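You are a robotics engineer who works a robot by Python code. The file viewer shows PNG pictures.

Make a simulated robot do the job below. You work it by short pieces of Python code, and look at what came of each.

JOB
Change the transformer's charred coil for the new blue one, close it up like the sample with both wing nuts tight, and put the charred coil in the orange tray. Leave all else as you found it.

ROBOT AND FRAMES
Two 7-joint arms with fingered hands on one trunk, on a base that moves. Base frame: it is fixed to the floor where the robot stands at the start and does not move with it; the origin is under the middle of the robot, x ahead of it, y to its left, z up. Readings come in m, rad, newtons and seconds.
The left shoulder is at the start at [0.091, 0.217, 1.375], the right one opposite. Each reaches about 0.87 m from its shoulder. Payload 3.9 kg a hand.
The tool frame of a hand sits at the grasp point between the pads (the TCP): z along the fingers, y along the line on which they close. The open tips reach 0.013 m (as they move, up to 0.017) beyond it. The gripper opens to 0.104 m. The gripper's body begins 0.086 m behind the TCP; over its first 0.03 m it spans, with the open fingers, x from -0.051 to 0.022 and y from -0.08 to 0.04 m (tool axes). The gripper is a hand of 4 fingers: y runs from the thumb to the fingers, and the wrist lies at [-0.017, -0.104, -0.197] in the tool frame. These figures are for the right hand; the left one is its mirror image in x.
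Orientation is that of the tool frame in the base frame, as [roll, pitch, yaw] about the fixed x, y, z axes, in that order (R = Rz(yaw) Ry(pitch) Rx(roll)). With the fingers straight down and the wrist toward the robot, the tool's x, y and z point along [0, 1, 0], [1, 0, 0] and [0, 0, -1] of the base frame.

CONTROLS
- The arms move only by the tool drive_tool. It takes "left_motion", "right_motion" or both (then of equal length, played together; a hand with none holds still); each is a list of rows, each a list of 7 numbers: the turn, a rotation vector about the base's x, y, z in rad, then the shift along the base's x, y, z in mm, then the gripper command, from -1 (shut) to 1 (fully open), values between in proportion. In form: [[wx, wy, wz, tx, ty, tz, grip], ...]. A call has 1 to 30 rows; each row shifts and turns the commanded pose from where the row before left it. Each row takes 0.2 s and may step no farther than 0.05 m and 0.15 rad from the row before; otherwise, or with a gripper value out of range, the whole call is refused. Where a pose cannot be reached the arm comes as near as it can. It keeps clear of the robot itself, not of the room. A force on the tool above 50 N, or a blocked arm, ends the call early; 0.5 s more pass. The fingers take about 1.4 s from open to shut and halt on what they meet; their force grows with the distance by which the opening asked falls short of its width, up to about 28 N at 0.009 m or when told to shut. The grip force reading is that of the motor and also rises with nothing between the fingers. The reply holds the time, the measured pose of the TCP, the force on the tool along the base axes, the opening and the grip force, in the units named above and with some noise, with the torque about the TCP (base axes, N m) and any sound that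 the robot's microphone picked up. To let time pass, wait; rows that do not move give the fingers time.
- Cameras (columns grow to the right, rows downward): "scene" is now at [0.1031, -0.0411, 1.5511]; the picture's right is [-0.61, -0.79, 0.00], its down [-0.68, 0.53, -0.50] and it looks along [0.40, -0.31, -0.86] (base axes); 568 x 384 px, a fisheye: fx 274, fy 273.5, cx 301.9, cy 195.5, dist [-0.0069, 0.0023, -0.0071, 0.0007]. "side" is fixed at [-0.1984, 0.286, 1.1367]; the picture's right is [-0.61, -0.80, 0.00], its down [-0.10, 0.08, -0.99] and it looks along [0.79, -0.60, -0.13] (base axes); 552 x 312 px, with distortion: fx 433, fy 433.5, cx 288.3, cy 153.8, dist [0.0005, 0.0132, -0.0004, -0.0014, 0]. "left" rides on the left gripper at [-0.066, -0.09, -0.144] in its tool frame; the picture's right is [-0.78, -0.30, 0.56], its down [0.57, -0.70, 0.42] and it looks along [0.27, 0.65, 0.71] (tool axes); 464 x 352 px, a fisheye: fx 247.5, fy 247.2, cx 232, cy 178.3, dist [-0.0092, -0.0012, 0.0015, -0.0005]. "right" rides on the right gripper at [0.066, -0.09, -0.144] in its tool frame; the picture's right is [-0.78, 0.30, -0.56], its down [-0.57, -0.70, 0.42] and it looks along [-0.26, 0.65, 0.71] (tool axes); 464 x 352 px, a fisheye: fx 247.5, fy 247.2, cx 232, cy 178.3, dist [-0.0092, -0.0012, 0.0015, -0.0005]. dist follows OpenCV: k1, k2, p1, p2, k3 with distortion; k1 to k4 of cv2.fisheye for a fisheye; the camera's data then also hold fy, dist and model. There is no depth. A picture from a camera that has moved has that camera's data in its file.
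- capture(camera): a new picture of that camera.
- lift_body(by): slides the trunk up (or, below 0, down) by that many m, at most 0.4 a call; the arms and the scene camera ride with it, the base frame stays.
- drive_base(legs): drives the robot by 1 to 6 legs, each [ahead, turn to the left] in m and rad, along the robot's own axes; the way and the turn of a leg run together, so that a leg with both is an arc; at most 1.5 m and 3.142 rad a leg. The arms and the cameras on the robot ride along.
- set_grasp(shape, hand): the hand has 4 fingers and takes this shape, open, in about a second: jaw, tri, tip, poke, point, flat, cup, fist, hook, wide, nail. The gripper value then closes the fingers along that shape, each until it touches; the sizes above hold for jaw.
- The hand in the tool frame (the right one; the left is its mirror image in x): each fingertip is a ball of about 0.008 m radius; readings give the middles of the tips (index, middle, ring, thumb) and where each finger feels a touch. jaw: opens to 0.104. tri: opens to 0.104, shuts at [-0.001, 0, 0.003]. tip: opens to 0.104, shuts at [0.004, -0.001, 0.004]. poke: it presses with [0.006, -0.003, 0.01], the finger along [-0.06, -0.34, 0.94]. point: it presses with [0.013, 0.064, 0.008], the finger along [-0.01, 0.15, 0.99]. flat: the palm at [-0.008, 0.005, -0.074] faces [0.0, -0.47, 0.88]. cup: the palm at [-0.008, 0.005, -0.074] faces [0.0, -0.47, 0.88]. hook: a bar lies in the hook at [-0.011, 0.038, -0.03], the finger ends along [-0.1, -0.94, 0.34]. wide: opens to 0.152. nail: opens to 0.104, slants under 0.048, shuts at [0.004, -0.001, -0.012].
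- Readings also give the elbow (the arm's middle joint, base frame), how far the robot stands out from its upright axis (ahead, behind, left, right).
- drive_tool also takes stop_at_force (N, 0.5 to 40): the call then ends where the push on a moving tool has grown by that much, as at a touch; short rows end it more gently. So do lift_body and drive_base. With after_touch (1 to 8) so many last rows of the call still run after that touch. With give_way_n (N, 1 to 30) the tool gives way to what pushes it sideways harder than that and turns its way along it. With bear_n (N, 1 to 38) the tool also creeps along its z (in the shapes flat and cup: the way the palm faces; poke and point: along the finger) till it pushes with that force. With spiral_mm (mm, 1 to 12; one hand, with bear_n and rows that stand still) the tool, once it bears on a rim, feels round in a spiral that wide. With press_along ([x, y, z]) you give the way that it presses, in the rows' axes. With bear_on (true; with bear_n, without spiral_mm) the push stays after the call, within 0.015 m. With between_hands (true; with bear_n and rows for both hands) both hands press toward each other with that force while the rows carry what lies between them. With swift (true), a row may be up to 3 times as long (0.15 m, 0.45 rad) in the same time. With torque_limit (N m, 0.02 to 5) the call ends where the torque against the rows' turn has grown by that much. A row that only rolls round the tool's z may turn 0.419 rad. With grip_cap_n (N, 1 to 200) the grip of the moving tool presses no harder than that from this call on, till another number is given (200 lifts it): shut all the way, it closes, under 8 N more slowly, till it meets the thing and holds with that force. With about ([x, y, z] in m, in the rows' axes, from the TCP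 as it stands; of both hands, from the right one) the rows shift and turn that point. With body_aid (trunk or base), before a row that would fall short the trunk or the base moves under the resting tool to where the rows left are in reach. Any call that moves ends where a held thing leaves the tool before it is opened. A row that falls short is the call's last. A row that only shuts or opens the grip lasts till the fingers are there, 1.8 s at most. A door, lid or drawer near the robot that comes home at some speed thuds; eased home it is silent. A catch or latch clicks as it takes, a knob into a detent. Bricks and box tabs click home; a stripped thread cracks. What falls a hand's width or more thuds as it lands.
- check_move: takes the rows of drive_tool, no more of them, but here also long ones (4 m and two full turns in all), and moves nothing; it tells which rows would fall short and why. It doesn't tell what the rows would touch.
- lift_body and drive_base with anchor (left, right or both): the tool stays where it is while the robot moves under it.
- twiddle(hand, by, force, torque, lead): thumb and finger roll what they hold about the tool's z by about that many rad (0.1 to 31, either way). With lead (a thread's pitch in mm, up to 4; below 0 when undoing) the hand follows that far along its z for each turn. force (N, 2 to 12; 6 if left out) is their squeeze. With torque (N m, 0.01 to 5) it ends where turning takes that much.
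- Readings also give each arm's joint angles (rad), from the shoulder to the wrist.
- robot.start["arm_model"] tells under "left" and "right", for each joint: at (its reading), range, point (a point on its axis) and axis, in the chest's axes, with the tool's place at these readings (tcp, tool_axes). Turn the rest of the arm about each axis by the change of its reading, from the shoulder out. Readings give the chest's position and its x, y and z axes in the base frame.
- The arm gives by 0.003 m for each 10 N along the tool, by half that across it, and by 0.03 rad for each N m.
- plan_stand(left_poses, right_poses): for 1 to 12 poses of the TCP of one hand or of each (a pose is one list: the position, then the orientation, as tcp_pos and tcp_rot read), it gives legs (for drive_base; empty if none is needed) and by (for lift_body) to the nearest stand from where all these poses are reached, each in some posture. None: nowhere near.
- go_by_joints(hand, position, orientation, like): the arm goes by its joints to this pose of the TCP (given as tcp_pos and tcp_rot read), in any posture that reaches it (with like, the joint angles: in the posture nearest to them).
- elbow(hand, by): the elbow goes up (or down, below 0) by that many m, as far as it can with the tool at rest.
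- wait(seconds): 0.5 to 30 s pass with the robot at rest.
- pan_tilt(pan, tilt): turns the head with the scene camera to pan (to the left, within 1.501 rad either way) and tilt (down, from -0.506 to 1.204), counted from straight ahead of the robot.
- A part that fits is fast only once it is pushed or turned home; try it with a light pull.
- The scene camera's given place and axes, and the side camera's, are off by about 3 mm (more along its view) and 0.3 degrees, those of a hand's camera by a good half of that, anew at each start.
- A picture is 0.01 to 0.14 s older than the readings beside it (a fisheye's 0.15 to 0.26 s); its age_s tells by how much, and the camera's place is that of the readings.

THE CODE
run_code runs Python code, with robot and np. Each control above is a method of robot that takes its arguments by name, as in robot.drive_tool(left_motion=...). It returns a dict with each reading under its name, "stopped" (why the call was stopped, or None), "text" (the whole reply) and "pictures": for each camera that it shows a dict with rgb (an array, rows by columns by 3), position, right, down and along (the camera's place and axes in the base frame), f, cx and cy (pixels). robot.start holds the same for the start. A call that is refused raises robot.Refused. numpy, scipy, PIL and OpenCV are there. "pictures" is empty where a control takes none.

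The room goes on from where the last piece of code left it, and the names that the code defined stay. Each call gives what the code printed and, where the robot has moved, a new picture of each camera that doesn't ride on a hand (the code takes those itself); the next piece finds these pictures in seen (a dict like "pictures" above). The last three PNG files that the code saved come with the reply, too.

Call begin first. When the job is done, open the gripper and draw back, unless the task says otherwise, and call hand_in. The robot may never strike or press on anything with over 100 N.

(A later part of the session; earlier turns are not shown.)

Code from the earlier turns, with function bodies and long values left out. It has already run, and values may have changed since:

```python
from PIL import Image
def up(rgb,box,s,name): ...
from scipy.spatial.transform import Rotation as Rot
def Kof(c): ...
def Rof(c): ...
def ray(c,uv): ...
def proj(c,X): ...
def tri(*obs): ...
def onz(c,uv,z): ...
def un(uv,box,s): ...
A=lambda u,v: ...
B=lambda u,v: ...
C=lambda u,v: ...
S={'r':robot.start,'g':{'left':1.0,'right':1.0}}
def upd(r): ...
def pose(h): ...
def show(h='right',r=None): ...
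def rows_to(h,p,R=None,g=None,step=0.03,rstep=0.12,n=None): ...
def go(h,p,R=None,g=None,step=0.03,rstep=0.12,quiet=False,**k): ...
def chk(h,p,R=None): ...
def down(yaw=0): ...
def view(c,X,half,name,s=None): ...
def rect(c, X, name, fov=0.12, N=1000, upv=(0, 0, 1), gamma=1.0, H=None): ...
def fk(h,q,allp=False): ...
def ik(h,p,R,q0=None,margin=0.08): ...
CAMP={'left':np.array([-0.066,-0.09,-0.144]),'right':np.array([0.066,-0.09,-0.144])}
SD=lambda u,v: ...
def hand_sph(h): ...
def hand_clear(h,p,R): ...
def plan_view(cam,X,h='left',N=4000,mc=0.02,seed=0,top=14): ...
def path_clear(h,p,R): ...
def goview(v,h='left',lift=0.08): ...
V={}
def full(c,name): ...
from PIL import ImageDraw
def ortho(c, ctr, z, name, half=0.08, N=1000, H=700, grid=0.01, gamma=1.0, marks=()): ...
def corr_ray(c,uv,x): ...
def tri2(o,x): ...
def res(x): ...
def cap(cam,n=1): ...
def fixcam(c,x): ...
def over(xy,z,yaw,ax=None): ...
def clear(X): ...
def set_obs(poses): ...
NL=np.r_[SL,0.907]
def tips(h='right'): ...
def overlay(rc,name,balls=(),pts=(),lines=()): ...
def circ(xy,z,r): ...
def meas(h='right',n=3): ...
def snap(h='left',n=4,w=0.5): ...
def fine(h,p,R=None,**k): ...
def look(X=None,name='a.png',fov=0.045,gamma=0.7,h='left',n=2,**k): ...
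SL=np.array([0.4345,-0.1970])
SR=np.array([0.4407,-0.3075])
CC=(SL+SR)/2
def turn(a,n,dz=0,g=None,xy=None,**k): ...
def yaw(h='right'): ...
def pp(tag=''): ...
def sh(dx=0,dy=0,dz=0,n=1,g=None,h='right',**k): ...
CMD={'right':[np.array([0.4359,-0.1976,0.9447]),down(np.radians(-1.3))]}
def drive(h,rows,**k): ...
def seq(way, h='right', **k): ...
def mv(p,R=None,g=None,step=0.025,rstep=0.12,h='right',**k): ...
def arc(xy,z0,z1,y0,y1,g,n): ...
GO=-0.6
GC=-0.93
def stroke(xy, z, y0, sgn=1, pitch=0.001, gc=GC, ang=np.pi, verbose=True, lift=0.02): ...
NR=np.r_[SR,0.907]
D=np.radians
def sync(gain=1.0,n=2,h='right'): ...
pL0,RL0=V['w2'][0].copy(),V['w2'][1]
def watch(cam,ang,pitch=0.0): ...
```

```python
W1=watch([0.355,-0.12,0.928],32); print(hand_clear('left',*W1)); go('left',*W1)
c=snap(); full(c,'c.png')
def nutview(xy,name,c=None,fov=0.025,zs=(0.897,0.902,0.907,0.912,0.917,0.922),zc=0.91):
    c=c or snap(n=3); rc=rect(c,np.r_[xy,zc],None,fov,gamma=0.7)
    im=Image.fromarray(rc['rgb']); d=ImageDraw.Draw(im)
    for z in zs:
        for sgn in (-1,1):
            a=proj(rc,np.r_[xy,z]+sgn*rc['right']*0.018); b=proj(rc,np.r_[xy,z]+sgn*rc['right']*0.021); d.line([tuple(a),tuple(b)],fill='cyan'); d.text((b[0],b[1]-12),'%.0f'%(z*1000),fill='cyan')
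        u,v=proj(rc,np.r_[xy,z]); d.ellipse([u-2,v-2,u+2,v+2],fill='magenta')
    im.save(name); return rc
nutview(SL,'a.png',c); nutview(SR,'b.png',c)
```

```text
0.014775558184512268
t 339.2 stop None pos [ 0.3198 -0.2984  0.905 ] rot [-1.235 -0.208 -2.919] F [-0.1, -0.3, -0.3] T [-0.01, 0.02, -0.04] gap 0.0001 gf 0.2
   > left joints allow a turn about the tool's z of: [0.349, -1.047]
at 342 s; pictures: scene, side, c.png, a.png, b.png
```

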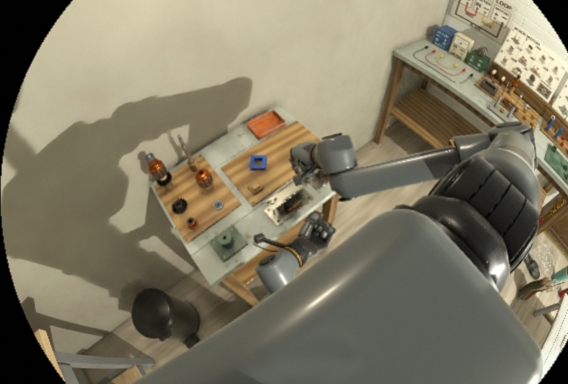

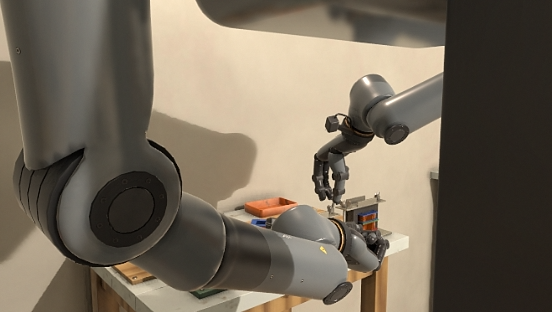

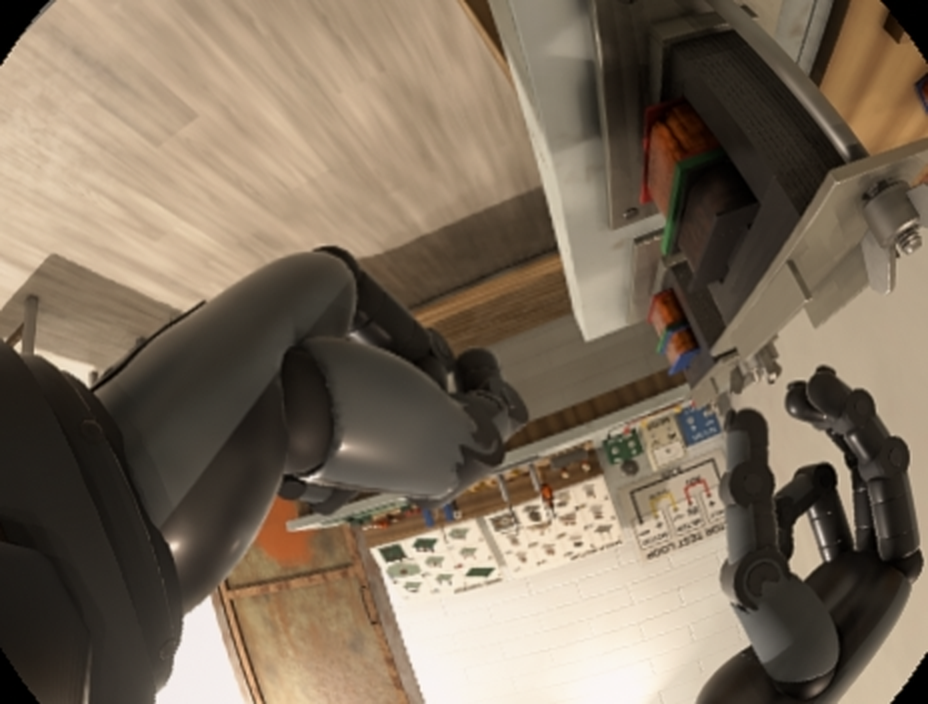

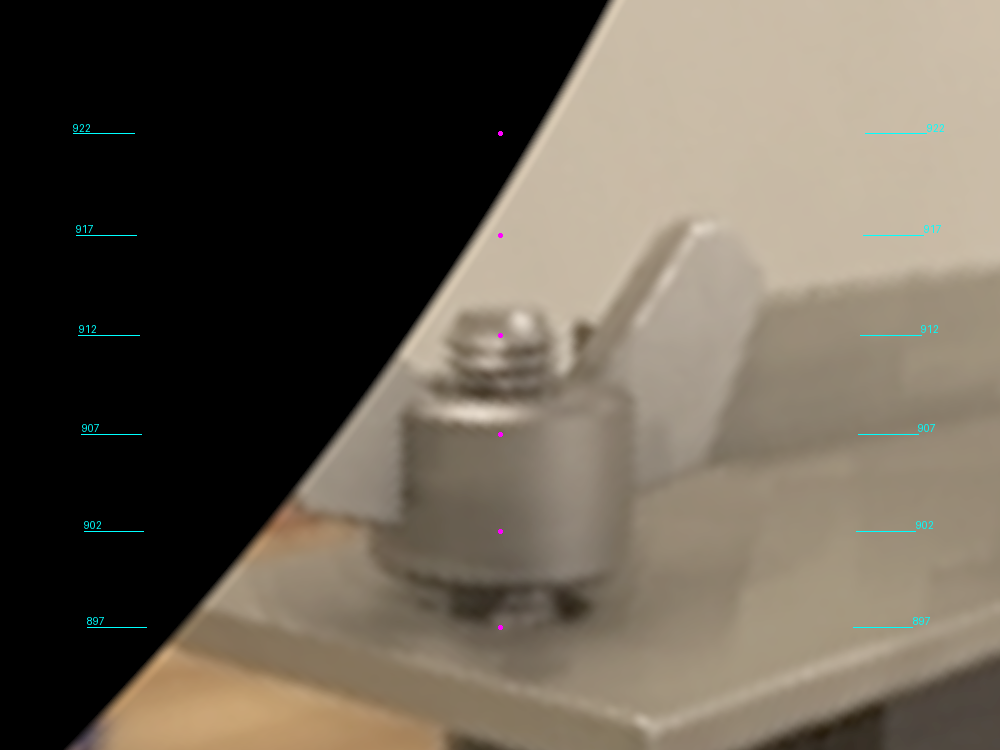

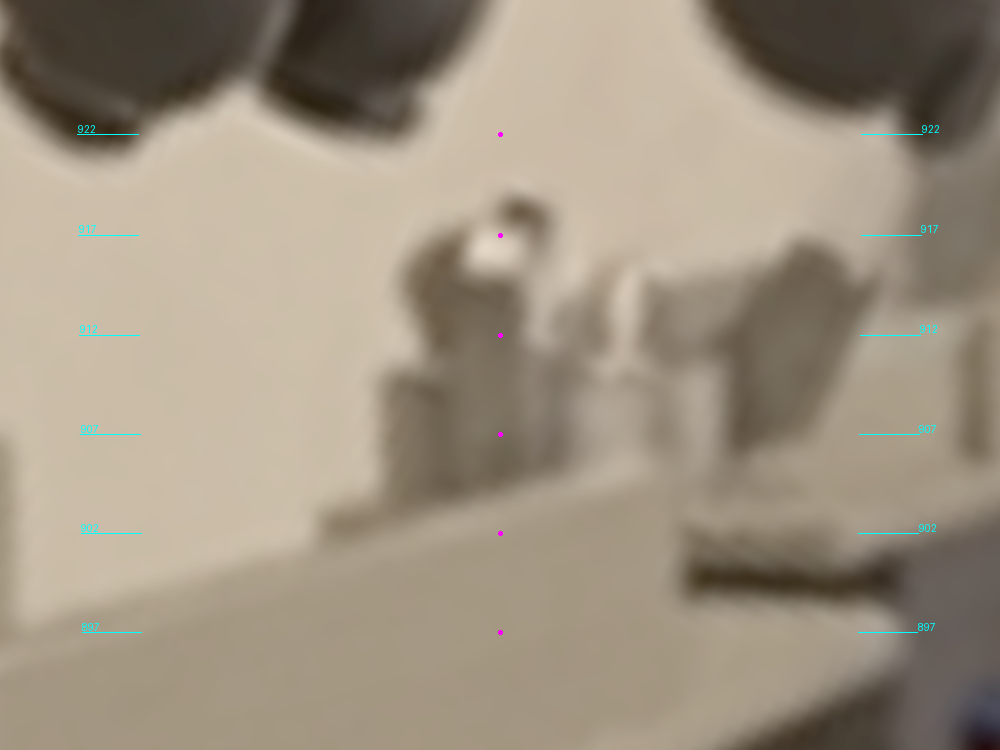

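```python
W1=watch([0.355,-0.118,0.932],42); chk('left',*W1); go('left',*W1)
zbR=0.9022; zbL=0.9005
def run(xy,zb,n,sgn=1,y0=None,off=0.0135,**k):
    y0=(D(-8) if sgn>0 else D(190)) if y0 is None else y0
    for i in range(n):
        z=max(zb+off,0.9135)
        mv(*over(xy,z+0.022,y0),g=GO,rstep=0.14); e=sync(0.6); print(i,'zb',round(zb,4),'err',e.round(1),end='')
        if not stroke(xy,z,y0,sgn=sgn,ang=D(198),pitch=0.0009,verbose=False,lift=0.022,**k): print('ABORT'); break
        zb+=sgn*0.0005
    return zb
zbR=run(SR,zbR,12)
c=snap(); nutview(SR,'b.png',c,zc=0.915); nutview(SL,'a.png',c); print(zbR)
```

```text
every row is in reach
left fingertips at the last pose, as now bent (base frame): [[0.336, -0.245, 0.894], [0.319, -0.252, 0.9], [0.3, -0.253, 0.905], [0.363, -0.28, 0.884]]
t 342.7 stop None pos [ 0.3526 -0.2987  0.908 ] rot [-1.232 -0.203 -2.751] F [-0.8, 0.3, -0.5] T [0.01, 0.0, 0.0] gap 0.0001 gf 0.1
   > left joints allow a turn about the tool's z of: [0.0, -1.047]
0 zb 0.9022 err [-0.1 -0.8 -0.3] turned [ 438.2 -308.3  917.9] yaw 189.3 tilt [1. 5.] F [-4.6  2.4  7.3] Tz -0.37 gap 0.0031 gf 1.2 chest z 1.3573
1 zb 0.9027 err [-0.6  0.2 -0.1] turned [ 441.2 -310.9  918.2] yaw 190.0 tilt [5. 5.] F [ 2.8 -3.   1. ] Tz -0.01 gap 0.0119 gf 7.8 chest z 1.3537
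2 zb 0.9032 err [ 0.4  0.  -1.3] turned [ 441.2 -310.3  918.5] yaw 190.1 tilt [-5.  2.] F [ 0.1 -0.2  3.2] Tz -0.03 gap 0.0032 gf 3.8 chest z 1.3582
3 zb 0.9037 err [ 0.6 -0.2  0.4] turned [ 442.  -310.2  916.7] yaw 189.8 tilt [ 2. -6.] F [ 1.6 -3.   4. ] Tz 0.01 gap 0.0044 gf 2.6 chest z 1.3535
4 zb 0.9042 err [-1.  -0.1 -2.3]   STOP: stopped in row 12 (right hand): the held thing left the tool; the commanded pose is now the measured one
 turned [ 446.1 -306.9  922.5] yaw 177.4 tilt [12.  7.] F [7.5 3.5 6.7] Tz -0.1 gap 0.0041 gf 0.0 chest z 1.35
ABORT
0.9041999999999998
at 404 s; pictures: scene, side, b.png, a.png
```

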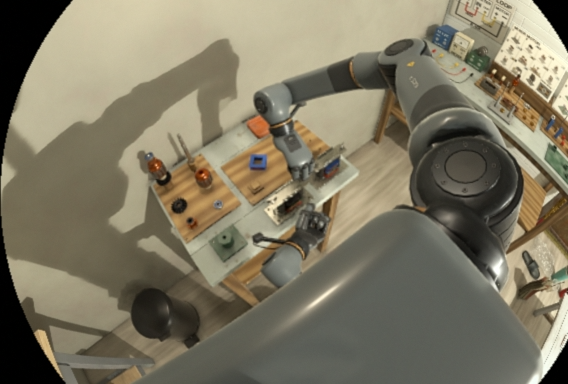

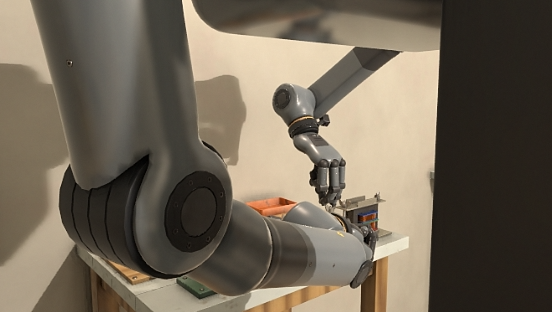

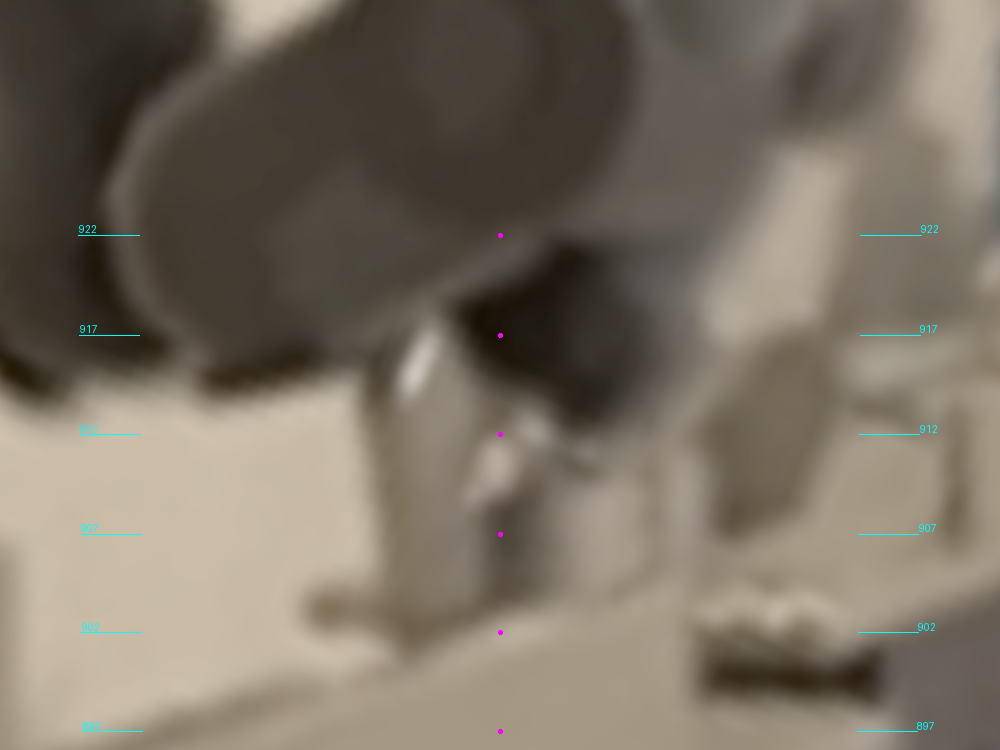

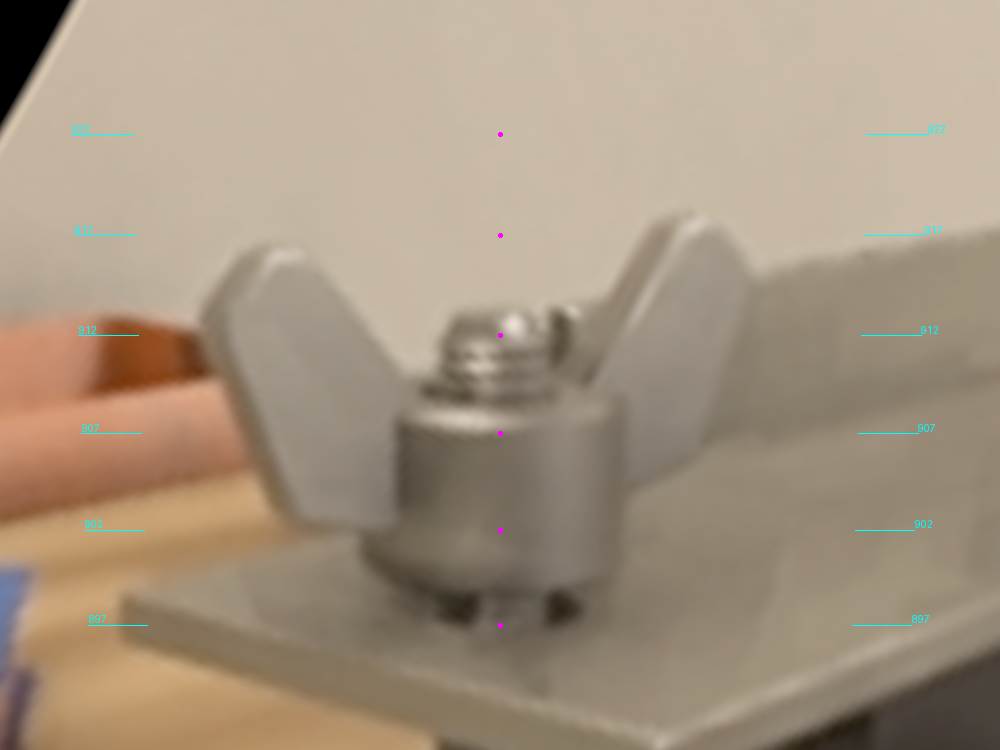

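```python
seq([(None,None,GO,1)]); meas(n=2); pp()
yy=yaw(); seq([(*over(SR,0.945,yy),GO,4)]+arc(SR,0.945,0.945,yy,0,GO,10)); print(sync())
c=snap(); nutview(SR,'a.png',c,zc=0.912)
rr=look(NR,'b.png',fov=0.04,h='right')
```

```text
[ 457.  -305.7  928.2] yaw 176.2 tilt [25. 14.] F [-3.   2.4 -0.6] Tz -0.025 gap 0.0206 gf 0.0 chest z 1.3517
[-3.35 -0.8  -2.2 ]
at 416 s; pictures: scene, side, a.png, b.png
```

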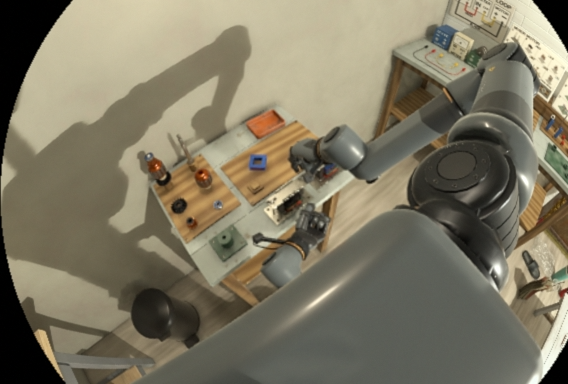

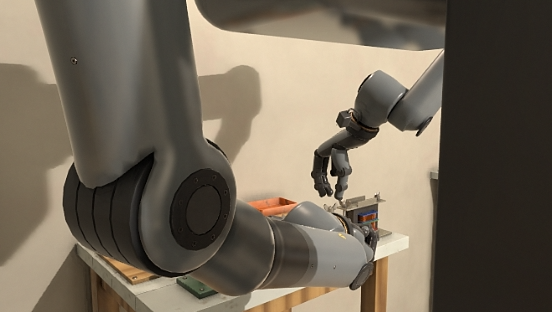

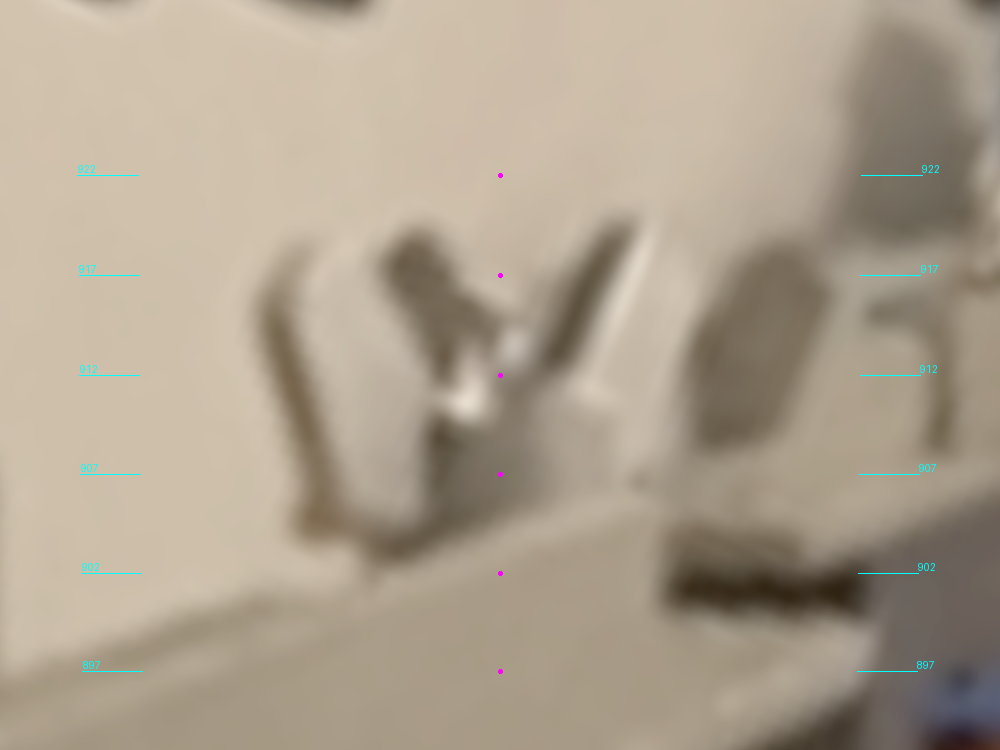

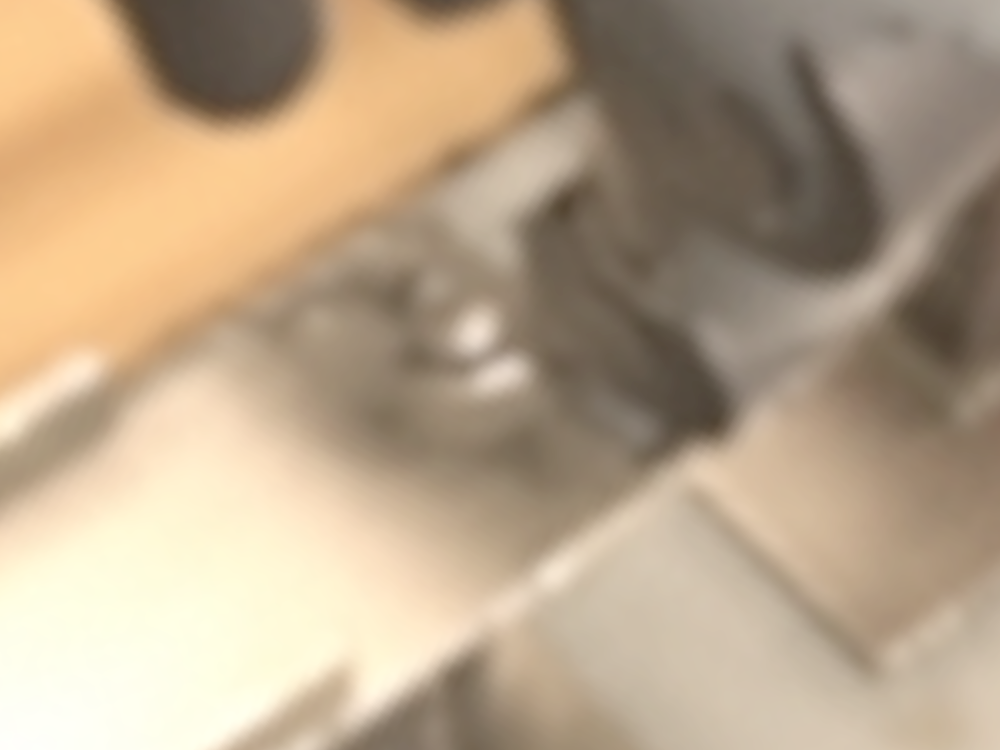

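```python
print(S['r']['right_joint angles'],S['r']['right_elbow'])
mv(*over(SR,1.0,0))
r=upd(robot.elbow(hand='right',by=-0.25)); print(r['right_joint angles'],r['right_elbow']); print(sync())
r=upd(robot.set_grasp(shape='point',hand='right')); S['g']['right']=1.0; meas(); show(); print(S['r']['right_fingertips'])
r=upd(robot.set_grasp(shape='poke',hand='right')); meas(); show(); print(S['r']['right_fingertips'])
c=snap(); full(c,'a.png')
```

```text
[0.929, 1.637, -1.899, 2.175, -0.148, -0.593, 1.937] [0.154, -0.5043, 1.3792]
[-0.337, 0.901, -0.192, 2.335, 0.372, -1.112, 0.66] [0.0104, -0.4456, 1.173]
[ 1.1  1.6 -0.3]
t 424.7 stop None pos [ 0.4418 -0.305   0.9997] rot [ 3.141  -0.001   1.5727] F [0.1667 0.2333 0.4   ] T [ 0.01   -0.03   -0.0067] gap 0.096 gf 0.0
[[ 0.0123  0.0637 -0.0004]
 [-0.0119 -0.0073 -0.0562]
 [-0.0299 -0.0094 -0.0607]
 [ 0.0181  0.0301 -0.0267]]
t 427.8 stop None pos [ 0.4418 -0.305   0.9997] rot [ 3.141 -0.001  1.572] F [-0.7  0.   0.8] T [0.0033 0.0033 0.    ] gap 0.0002 gf 0.1
[[ 0.0053 -0.0144 -0.0038]
 [-0.0108 -0.0032 -0.0454]
 [-0.0304 -0.0065 -0.0542]
 [ 0.0167  0.0159 -0.0448]]
at 430 s; pictures: scene, side, a.png
```

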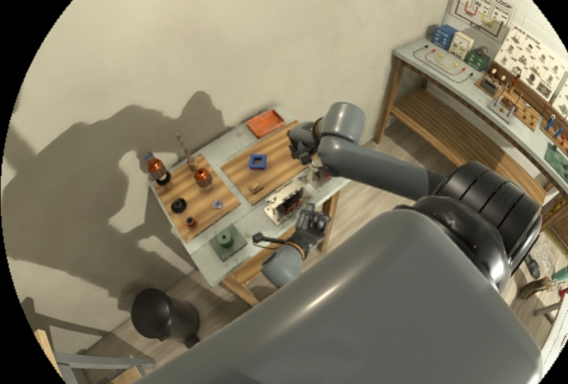

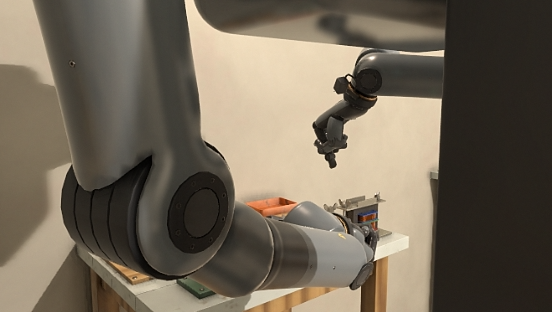

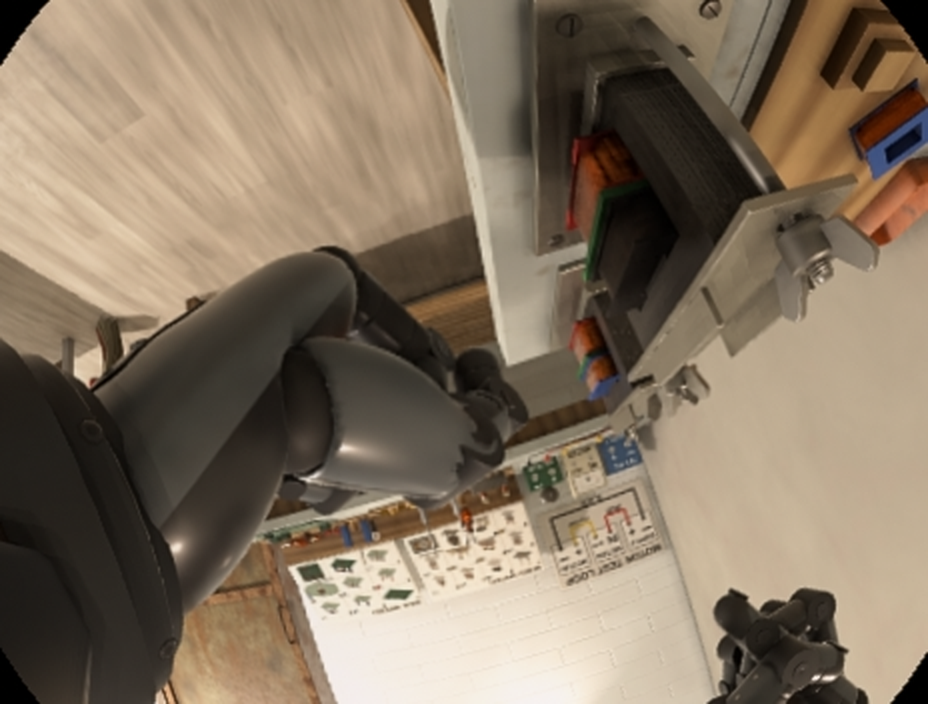

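```python
r=upd(robot.set_grasp(shape='point',hand='right')); S['g']['right']=1.0; meas()
TIP=np.array(S['r']['right_fingertips'][0]); print(TIP)
RP=down(D(90)); RHO=0.0155
def fpos(xy,z,a,rho=None):
    rho=RHO if rho is None else rho
    return np.array([xy[0]+rho*np.cos(a),xy[1]+rho*np.sin(a),z])-RP.apply(TIP),RP
def ftip(xy):
    t=tips()[0]; d=t[:2]-xy; print('  tip rho %.1f az %.0f z %.1f'%(1000*np.linalg.norm(d),np.degrees(np.arctan2(d[1],d[0])),t[2]*1000),'F',np.round(S['r']['right_contact_force'],1),[l for l in S['r']['text'].split('\n') if 'right_touch' in l])
mv(*fpos(SL,0.99,D(-12))); mv(*fpos(SL,0.935,D(-12))); print(sync())
seq([(*fpos(SL,0.9125,D(-12)),1,5)],stop_at_force=3); meas(n=2); ftip(SL)
nutview(SL,'a.png',fov=0.035)
def orbit(xy,z0,z1,a0,a1,step=D(24),**k):
    n=int(np.ceil(abs(a1-a0)/step))
    return seq([(*fpos(xy,z0+(z1-z0)*t,a0+(a1-a0)*t),1,1) for t in np.linspace(0,1,n+1)[1:]],**k)
for i in range(4):
    orbit(SL,0.9125,0.9125,D(-12+45*i),D(-12+45*(i+1)),step=D(15),stop_at_force=8); meas(n=1); ftip(SL)
nutview(SL,'b.png',fov=0.035)
```

```text
[0.0131 0.0634 0.0006]
[ 0.7387 -1.6274  1.8   ]
  tip rho 14.4 az -12 z 911.6 F [0.1 0.1 0.2] []
  tip rho 15.2 az 31 z 910.6 F [ 0.6  0.  -0.1] []
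  tip rho 16.4 az 78 z 913.5 F [ 1.7 -0.6  0. ] ['right_touch: [[0.019, 0.0605, -0.0046], -, -, -]']
  tip rho 17.1 az 119 z 913.9 F [ 1.1  2.9 -0.5] ['right_touch: [[0.0147, 0.0568, -0.0035], -, -, -]']
  tip rho 16.9 az 172 z 911.6 F [-0.2  1.4 -0.7] ['right_touch: [[0.0097, 0.0551, -0.004], -, -, -]']
at 452 s; pictures: scene, side, a.png, b.png
```

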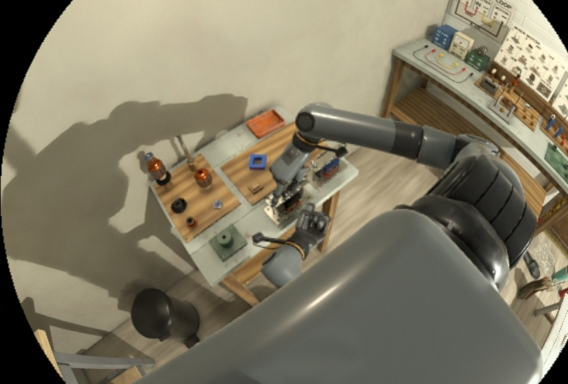

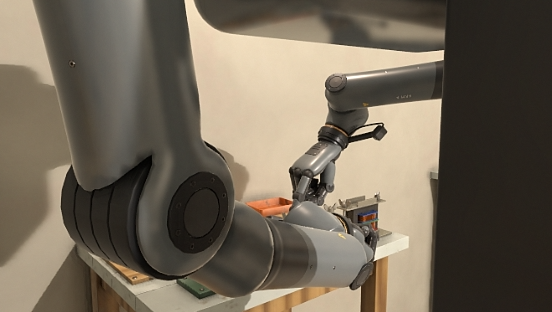

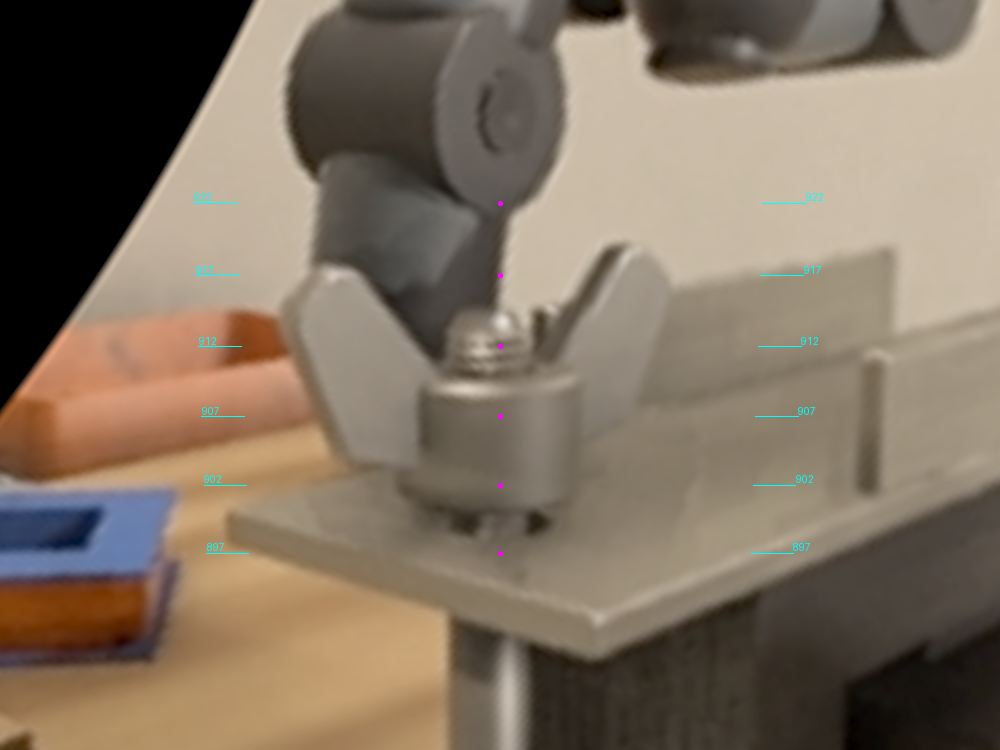

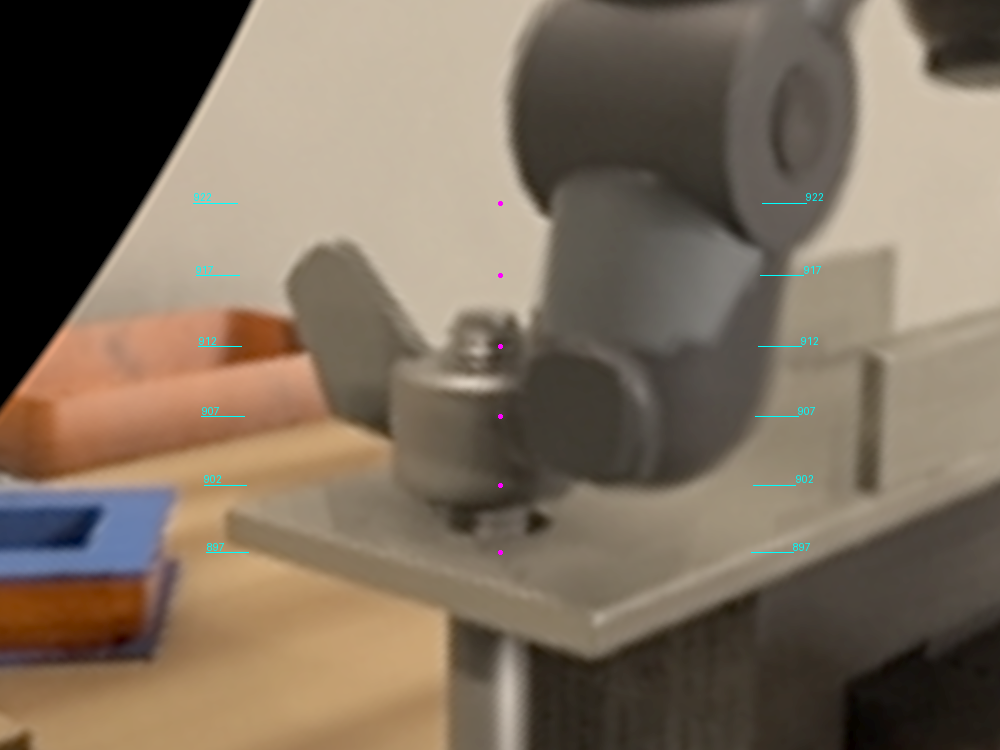

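```python
RHO=0.015
aL=D(168); zf=0.9125
def spin(xy,z,a,turns,sgn=1,sf=8,per=4):
    for i in range(int(turns*per)):
        z1=z+sgn*0.001/per; a1=a+sgn*2*np.pi/per
        r=orbit(xy,z,z1,a,a1,step=D(15),stop_at_force=sf); ftip(xy)
        if r['stopped']: return z,a,False
        z,a=z1,a1
    return z,a,True
zf,aL,ok=spin(SL,zf,aL,3)
nutview(SL,'a.png',fov=0.035)
```

```text
tip rho 17.8 az -107 z 911.1 F [-2.4 -0.4  0.9] ['right_touch: [[0.0067, 0.0615, -0.0007], -, -, -]']
  tip rho 16.3 az -23 z 912.4 F [-0.7 -3.4  0.2] ['right_touch: [[0.0165, 0.069, -0.001], -, -, -]']
  tip rho 17.9 az 82 z 913.7 F [ 2.1  0.2 -0.2] ['right_touch: [[0.0182, 0.0626, -0.0043], -, -, -]']
  tip rho 15.3 az 165 z 912.9 F [-0.3  2.2  1.5] ['right_touch: [[0.01, 0.057, -0.006], -, -, -]']
  tip rho 18.4 az -106 z 912.7 F [-2.1  1.5 -0.9] ['right_touch: [[0.0072, 0.0636, -0.0001], -, -, -]']
  tip rho 14.6 az -20 z 911.1 F [ 0.1 -0.1 -0.6] []
  tip rho 12.3 az 82 z 912.4 F [-1.4 -0.5  0.1] []
  tip rho 15.6 az 168 z 912.5 F [-0.4 -0.6  0.4] []
  tip rho 15.5 az -107 z 912.4 F [-0.2 -0.2 -0.8] []
  tip rho 13.7 az -20 z 913.4 F [ 0.   0.4 -0.3] []
  tip rho 13.0 az 81 z 911.1 F [-0.1  0.6 -0.7] []
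  tip rho 14.3 az 174 z 910.8 F [ 0.6 -0.2  0.1] []
at 474 s; pictures: scene, side, a.png
```

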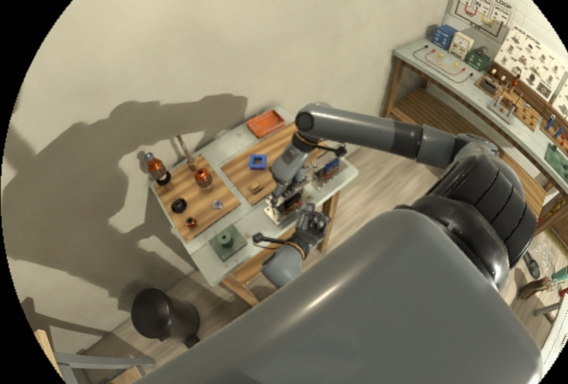

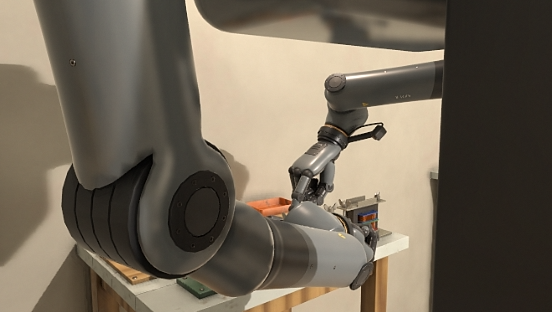

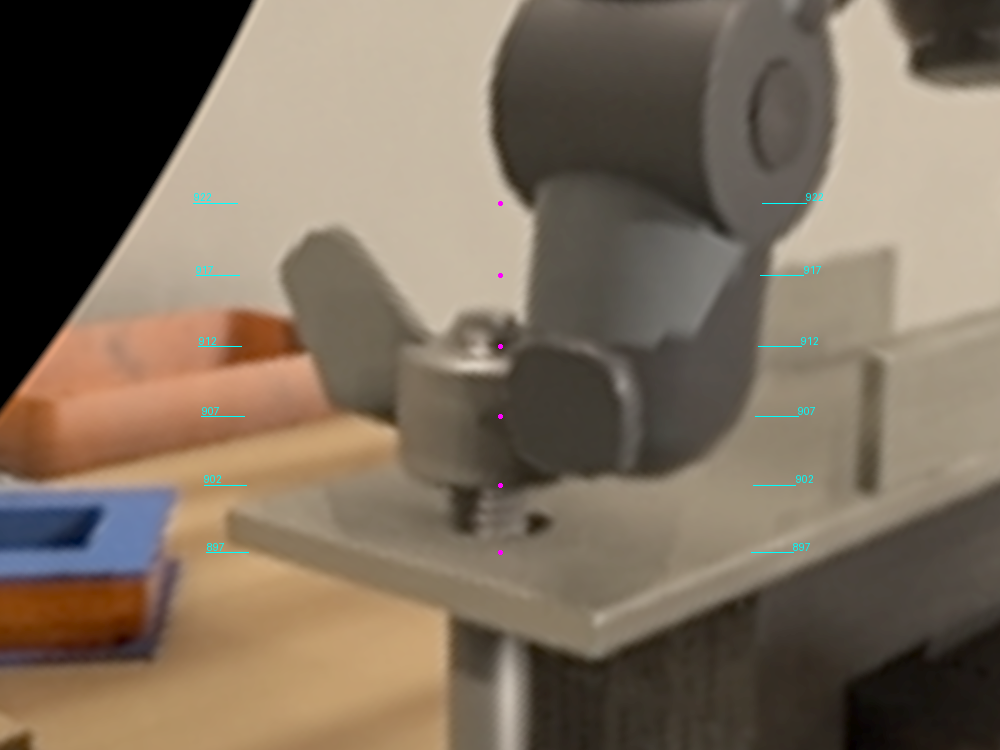

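```python
sh(dx=-2); sh(dz=50,n=4); print(sync())
mv(*over(SL,0.97,D(60)))
r=upd(robot.set_grasp(shape='tri',hand='right')); seq([(None,None,GO,1)])
c=snap(); rcL=nutview(SL,'a.png',c); rcR=nutview(SR,'b.png',c)
rr=look(NL,'c.png',fov=0.04,h='right')
```

```text
[-1.2778 -0.0187 -4.35  ]
at 485 s; pictures: scene, side, a.png, b.png, c.png
```

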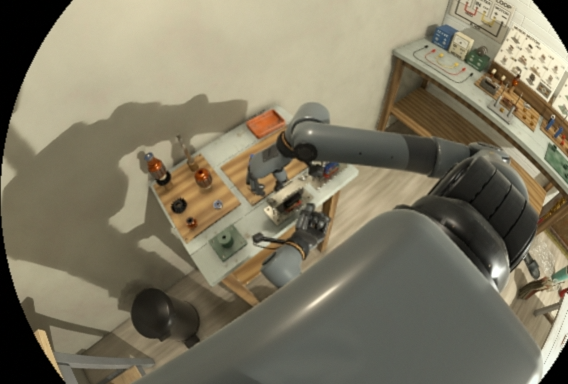

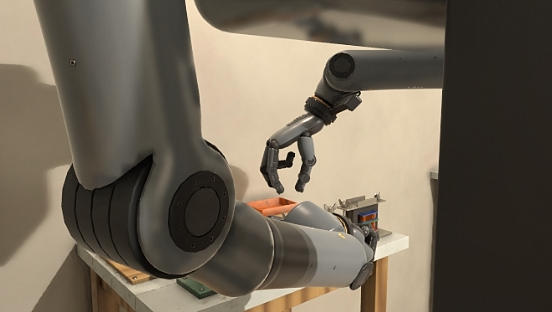

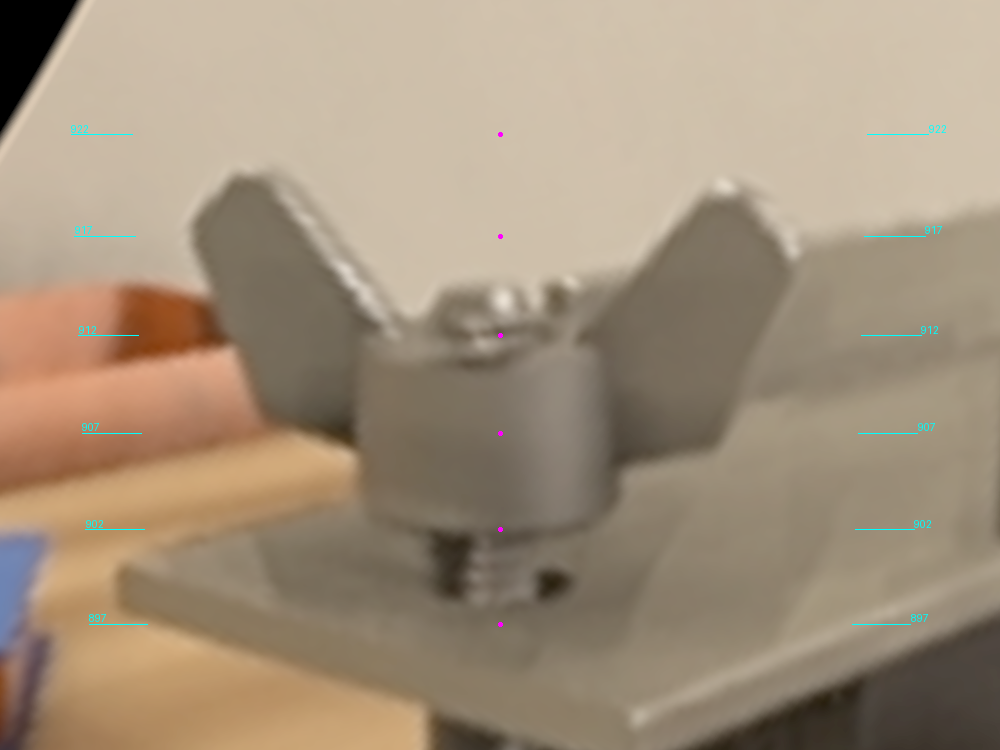

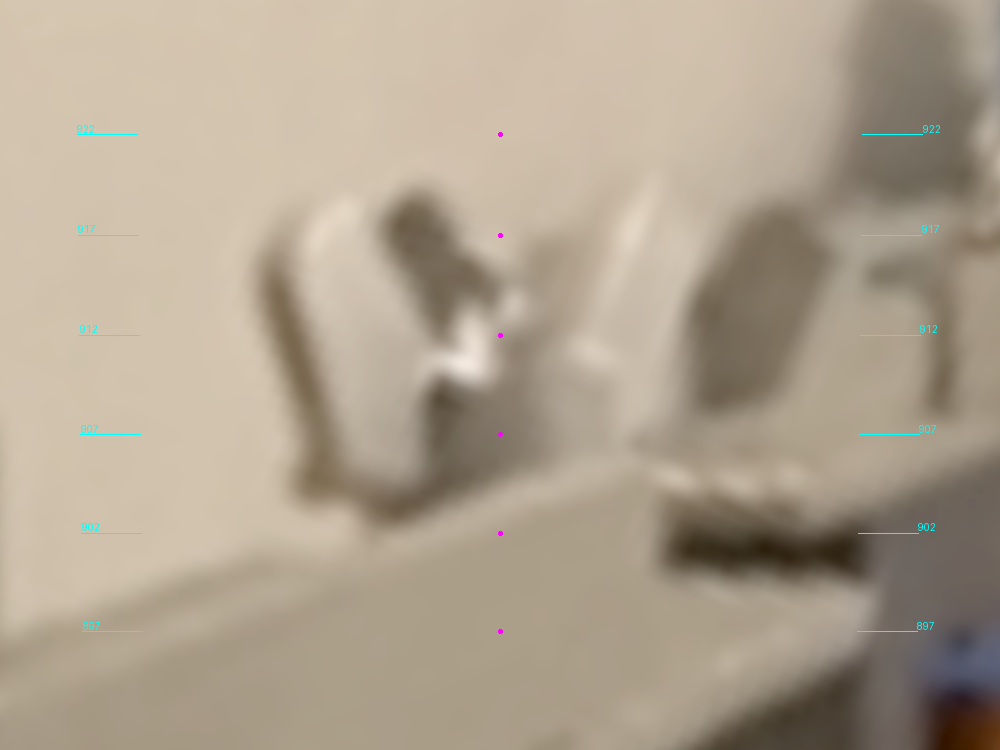

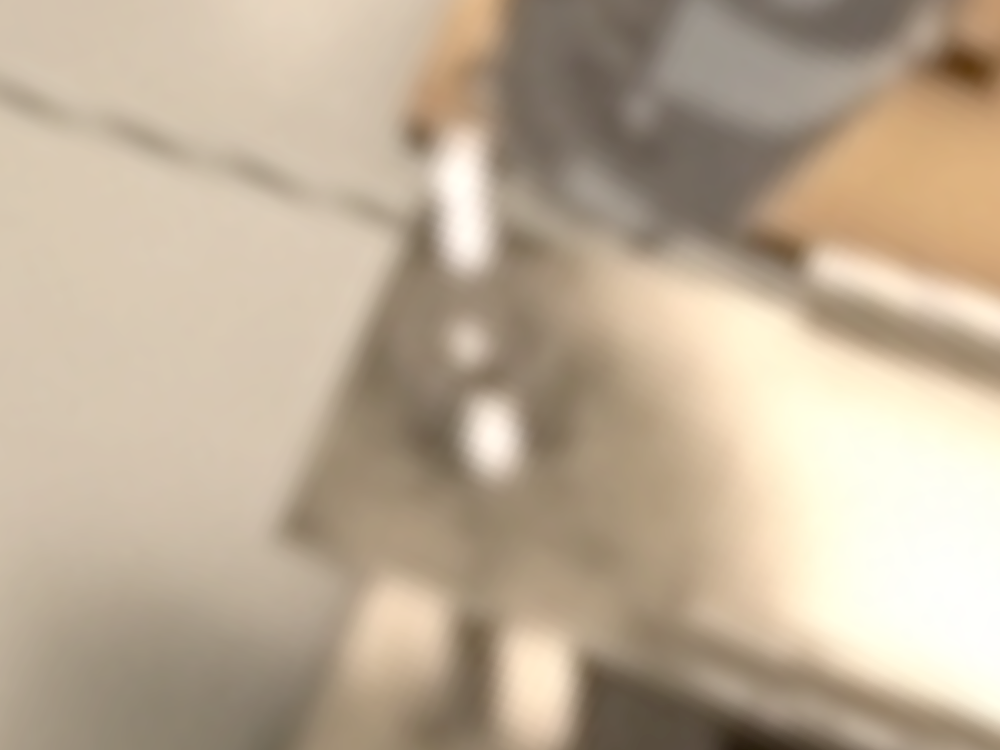

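```python
w1,e1=tri((rcL,(258,175)),(rr,(463,165))); w2,e2=tri((rcL,(724,185)),(rr,(490,432))); print(w1,e1,w2,e2)
d=w1-w2; ny=np.arctan2(d[1],d[0])+np.pi/2; print(np.degrees(ny))
mv(*over(SL,0.945,ny),g=-0.7); print(sync())
seq([(*over(SL,0.921,ny),-0.7,4)],stop_at_force=3); pp()
seq([(None,None,GC,1)],grip_cap_n=6); pp()
seq(arc(SL,0.921,0.921,ny,D(190),GC,8)); pp()
seq([(None,None,GO,1)]); seq([(*over(SL,0.945,D(190)),GO,3)]+arc(SL,0.945,0.945,D(190),D(3),GO,14))
print(S['r']['right_elbow']); print(sync())
rcL=nutview(SL,'a.png')
```

```text
[ 0.4438 -0.1895  0.9198] [np.float64(0.2), np.float64(0.2)] [ 0.4232 -0.2009  0.92  ] [np.float64(0.2), np.float64(0.2)]
118.89254847788794
[ 0.3255 -0.1668  0.7   ]
 [ 433.5 -197.9  918.3] yaw 118.8 tilt [4. 1.] F [ 0.1 -0.7 -0.1] Tz -0.01 gap 0.0152 gf 0.1 chest z 1.352
 [ 434.5 -197.6  921.5] yaw 118.8 tilt [4. 1.] F [ 1.2 -1.1  1.7] Tz 0.04 gap 0.0046 gf 4.5 chest z 1.352
   STOP: stopped in row 8 (right hand): the held thing left the tool; the commanded pose is now the measured one
 [ 434.6 -198.   920.6] yaw 185.8 tilt [ 4. 10.] F [0.1 0.3 1. ] Tz -0.01 gap 0.0038 gf 0.1 chest z 1.3503
[0.0595, -0.436, 1.1556]
[ 0.4023  0.0514 -0.4   ]
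at 501 s; pictures: scene, side, a.png
```

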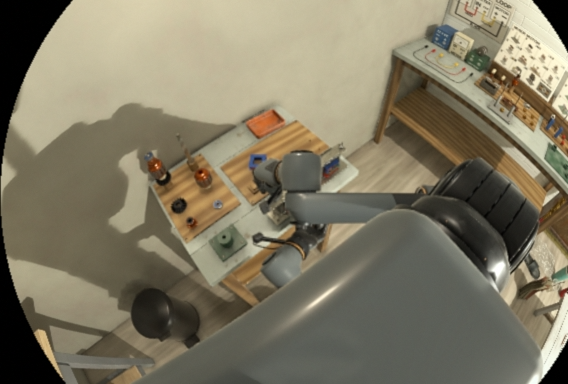

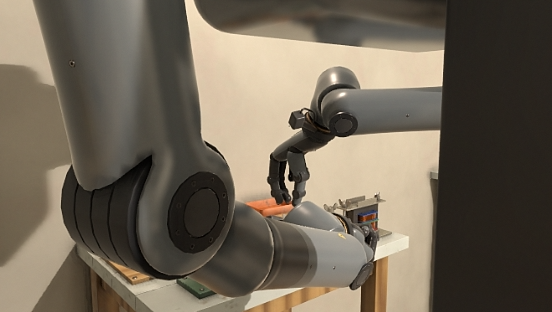

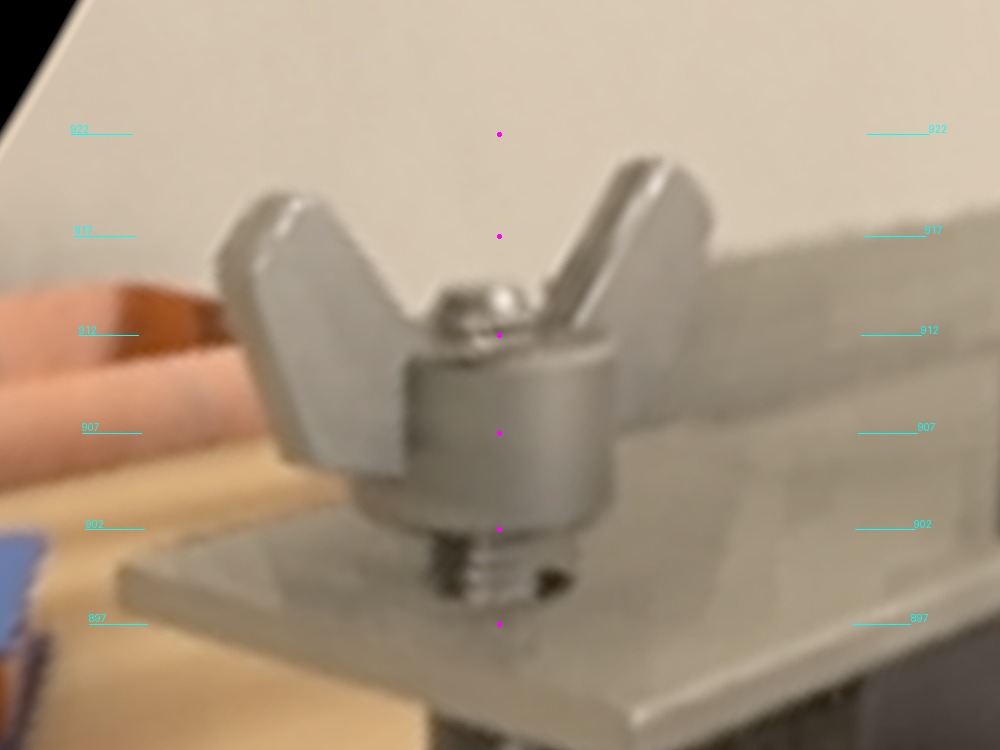

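```python
SL=np.array([0.4342,-0.1966]); SR=np.array([0.4404,-0.3073]); CC=(SL+SR)/2
def settle(p,R,tol=0.0006,it=3,g=None):
    for i in range(it):
        meas(n=2); q,Q=pose('right'); e=np.array(p)-q
        if np.abs(e).max()<tol: break
        seq([(CMD['right'][0]+0.8*e,None,S['g']['right'] if g is None else g,1)])
    else: meas(n=2)
    pp('settled')
P_,R_=over(SL,0.9162,D(-3))
mv(*over(SL,0.93,D(-3))); seq([(P_,R_,GO,4)],stop_at_force=3); settle(P_,R_)
seq([(None,None,-1,1)],grip_cap_n=7); meas(n=2); show(); print(tips())
nutview(SL,'a.png',fov=0.035)
for i in range(3):
    r=sh(dz=2,stop_at_force=4); meas(n=2); pp()
nutview(SL,'b.png',fov=0.035)
```

```text
settled [ 435.8 -195.1  916.1] yaw -3.0 tilt [1. 3.] F [ 0.5  0.1 -0.4] Tz -0.005 gap 0.0194 gf 0.2 chest z 1.3501
t 510.8 stop None pos [ 0.4335 -0.1944  0.9179] rot [ 3.141 -0.003  1.519] F [-0.8   1.65  2.05] T [-0.025  0.02   0.015] gap 0.0028 gf 5.0
   > right_touch: [[0.0028, 0.0058, 0.0066], [-0.0068, 0.0058, 0.0058], -, [-0.0026, -0.0048, 0.006]]
[[ 0.4429 -0.1886  0.9141]
 [ 0.4437 -0.206   0.9137]
 [ 0.4259 -0.2241  0.9789]
 [ 0.4233 -0.1939  0.9148]]
 [ 433.8 -194.6  920.2] yaw -3.0 tilt [1. 2.] F [-0.2  0.   2.6] Tz 0.01 gap 0.0029 gf 7.3 chest z 1.3501
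 [ 435.2 -194.3  920.8] yaw -3.0 tilt [1. 3.] F [0.2 0.5 1.7] Tz -0.015 gap 0.0001 gf 4.7 chest z 1.3496
 [ 434.2 -194.7  922.2] yaw -3.0 tilt [1. 3.] F [ 0.4  0.6 -0.6] Tz 0.01 gap 0.0001 gf 4.5 chest z 1.3496
at 520 s; pictures: scene, side, a.png, b.png
```

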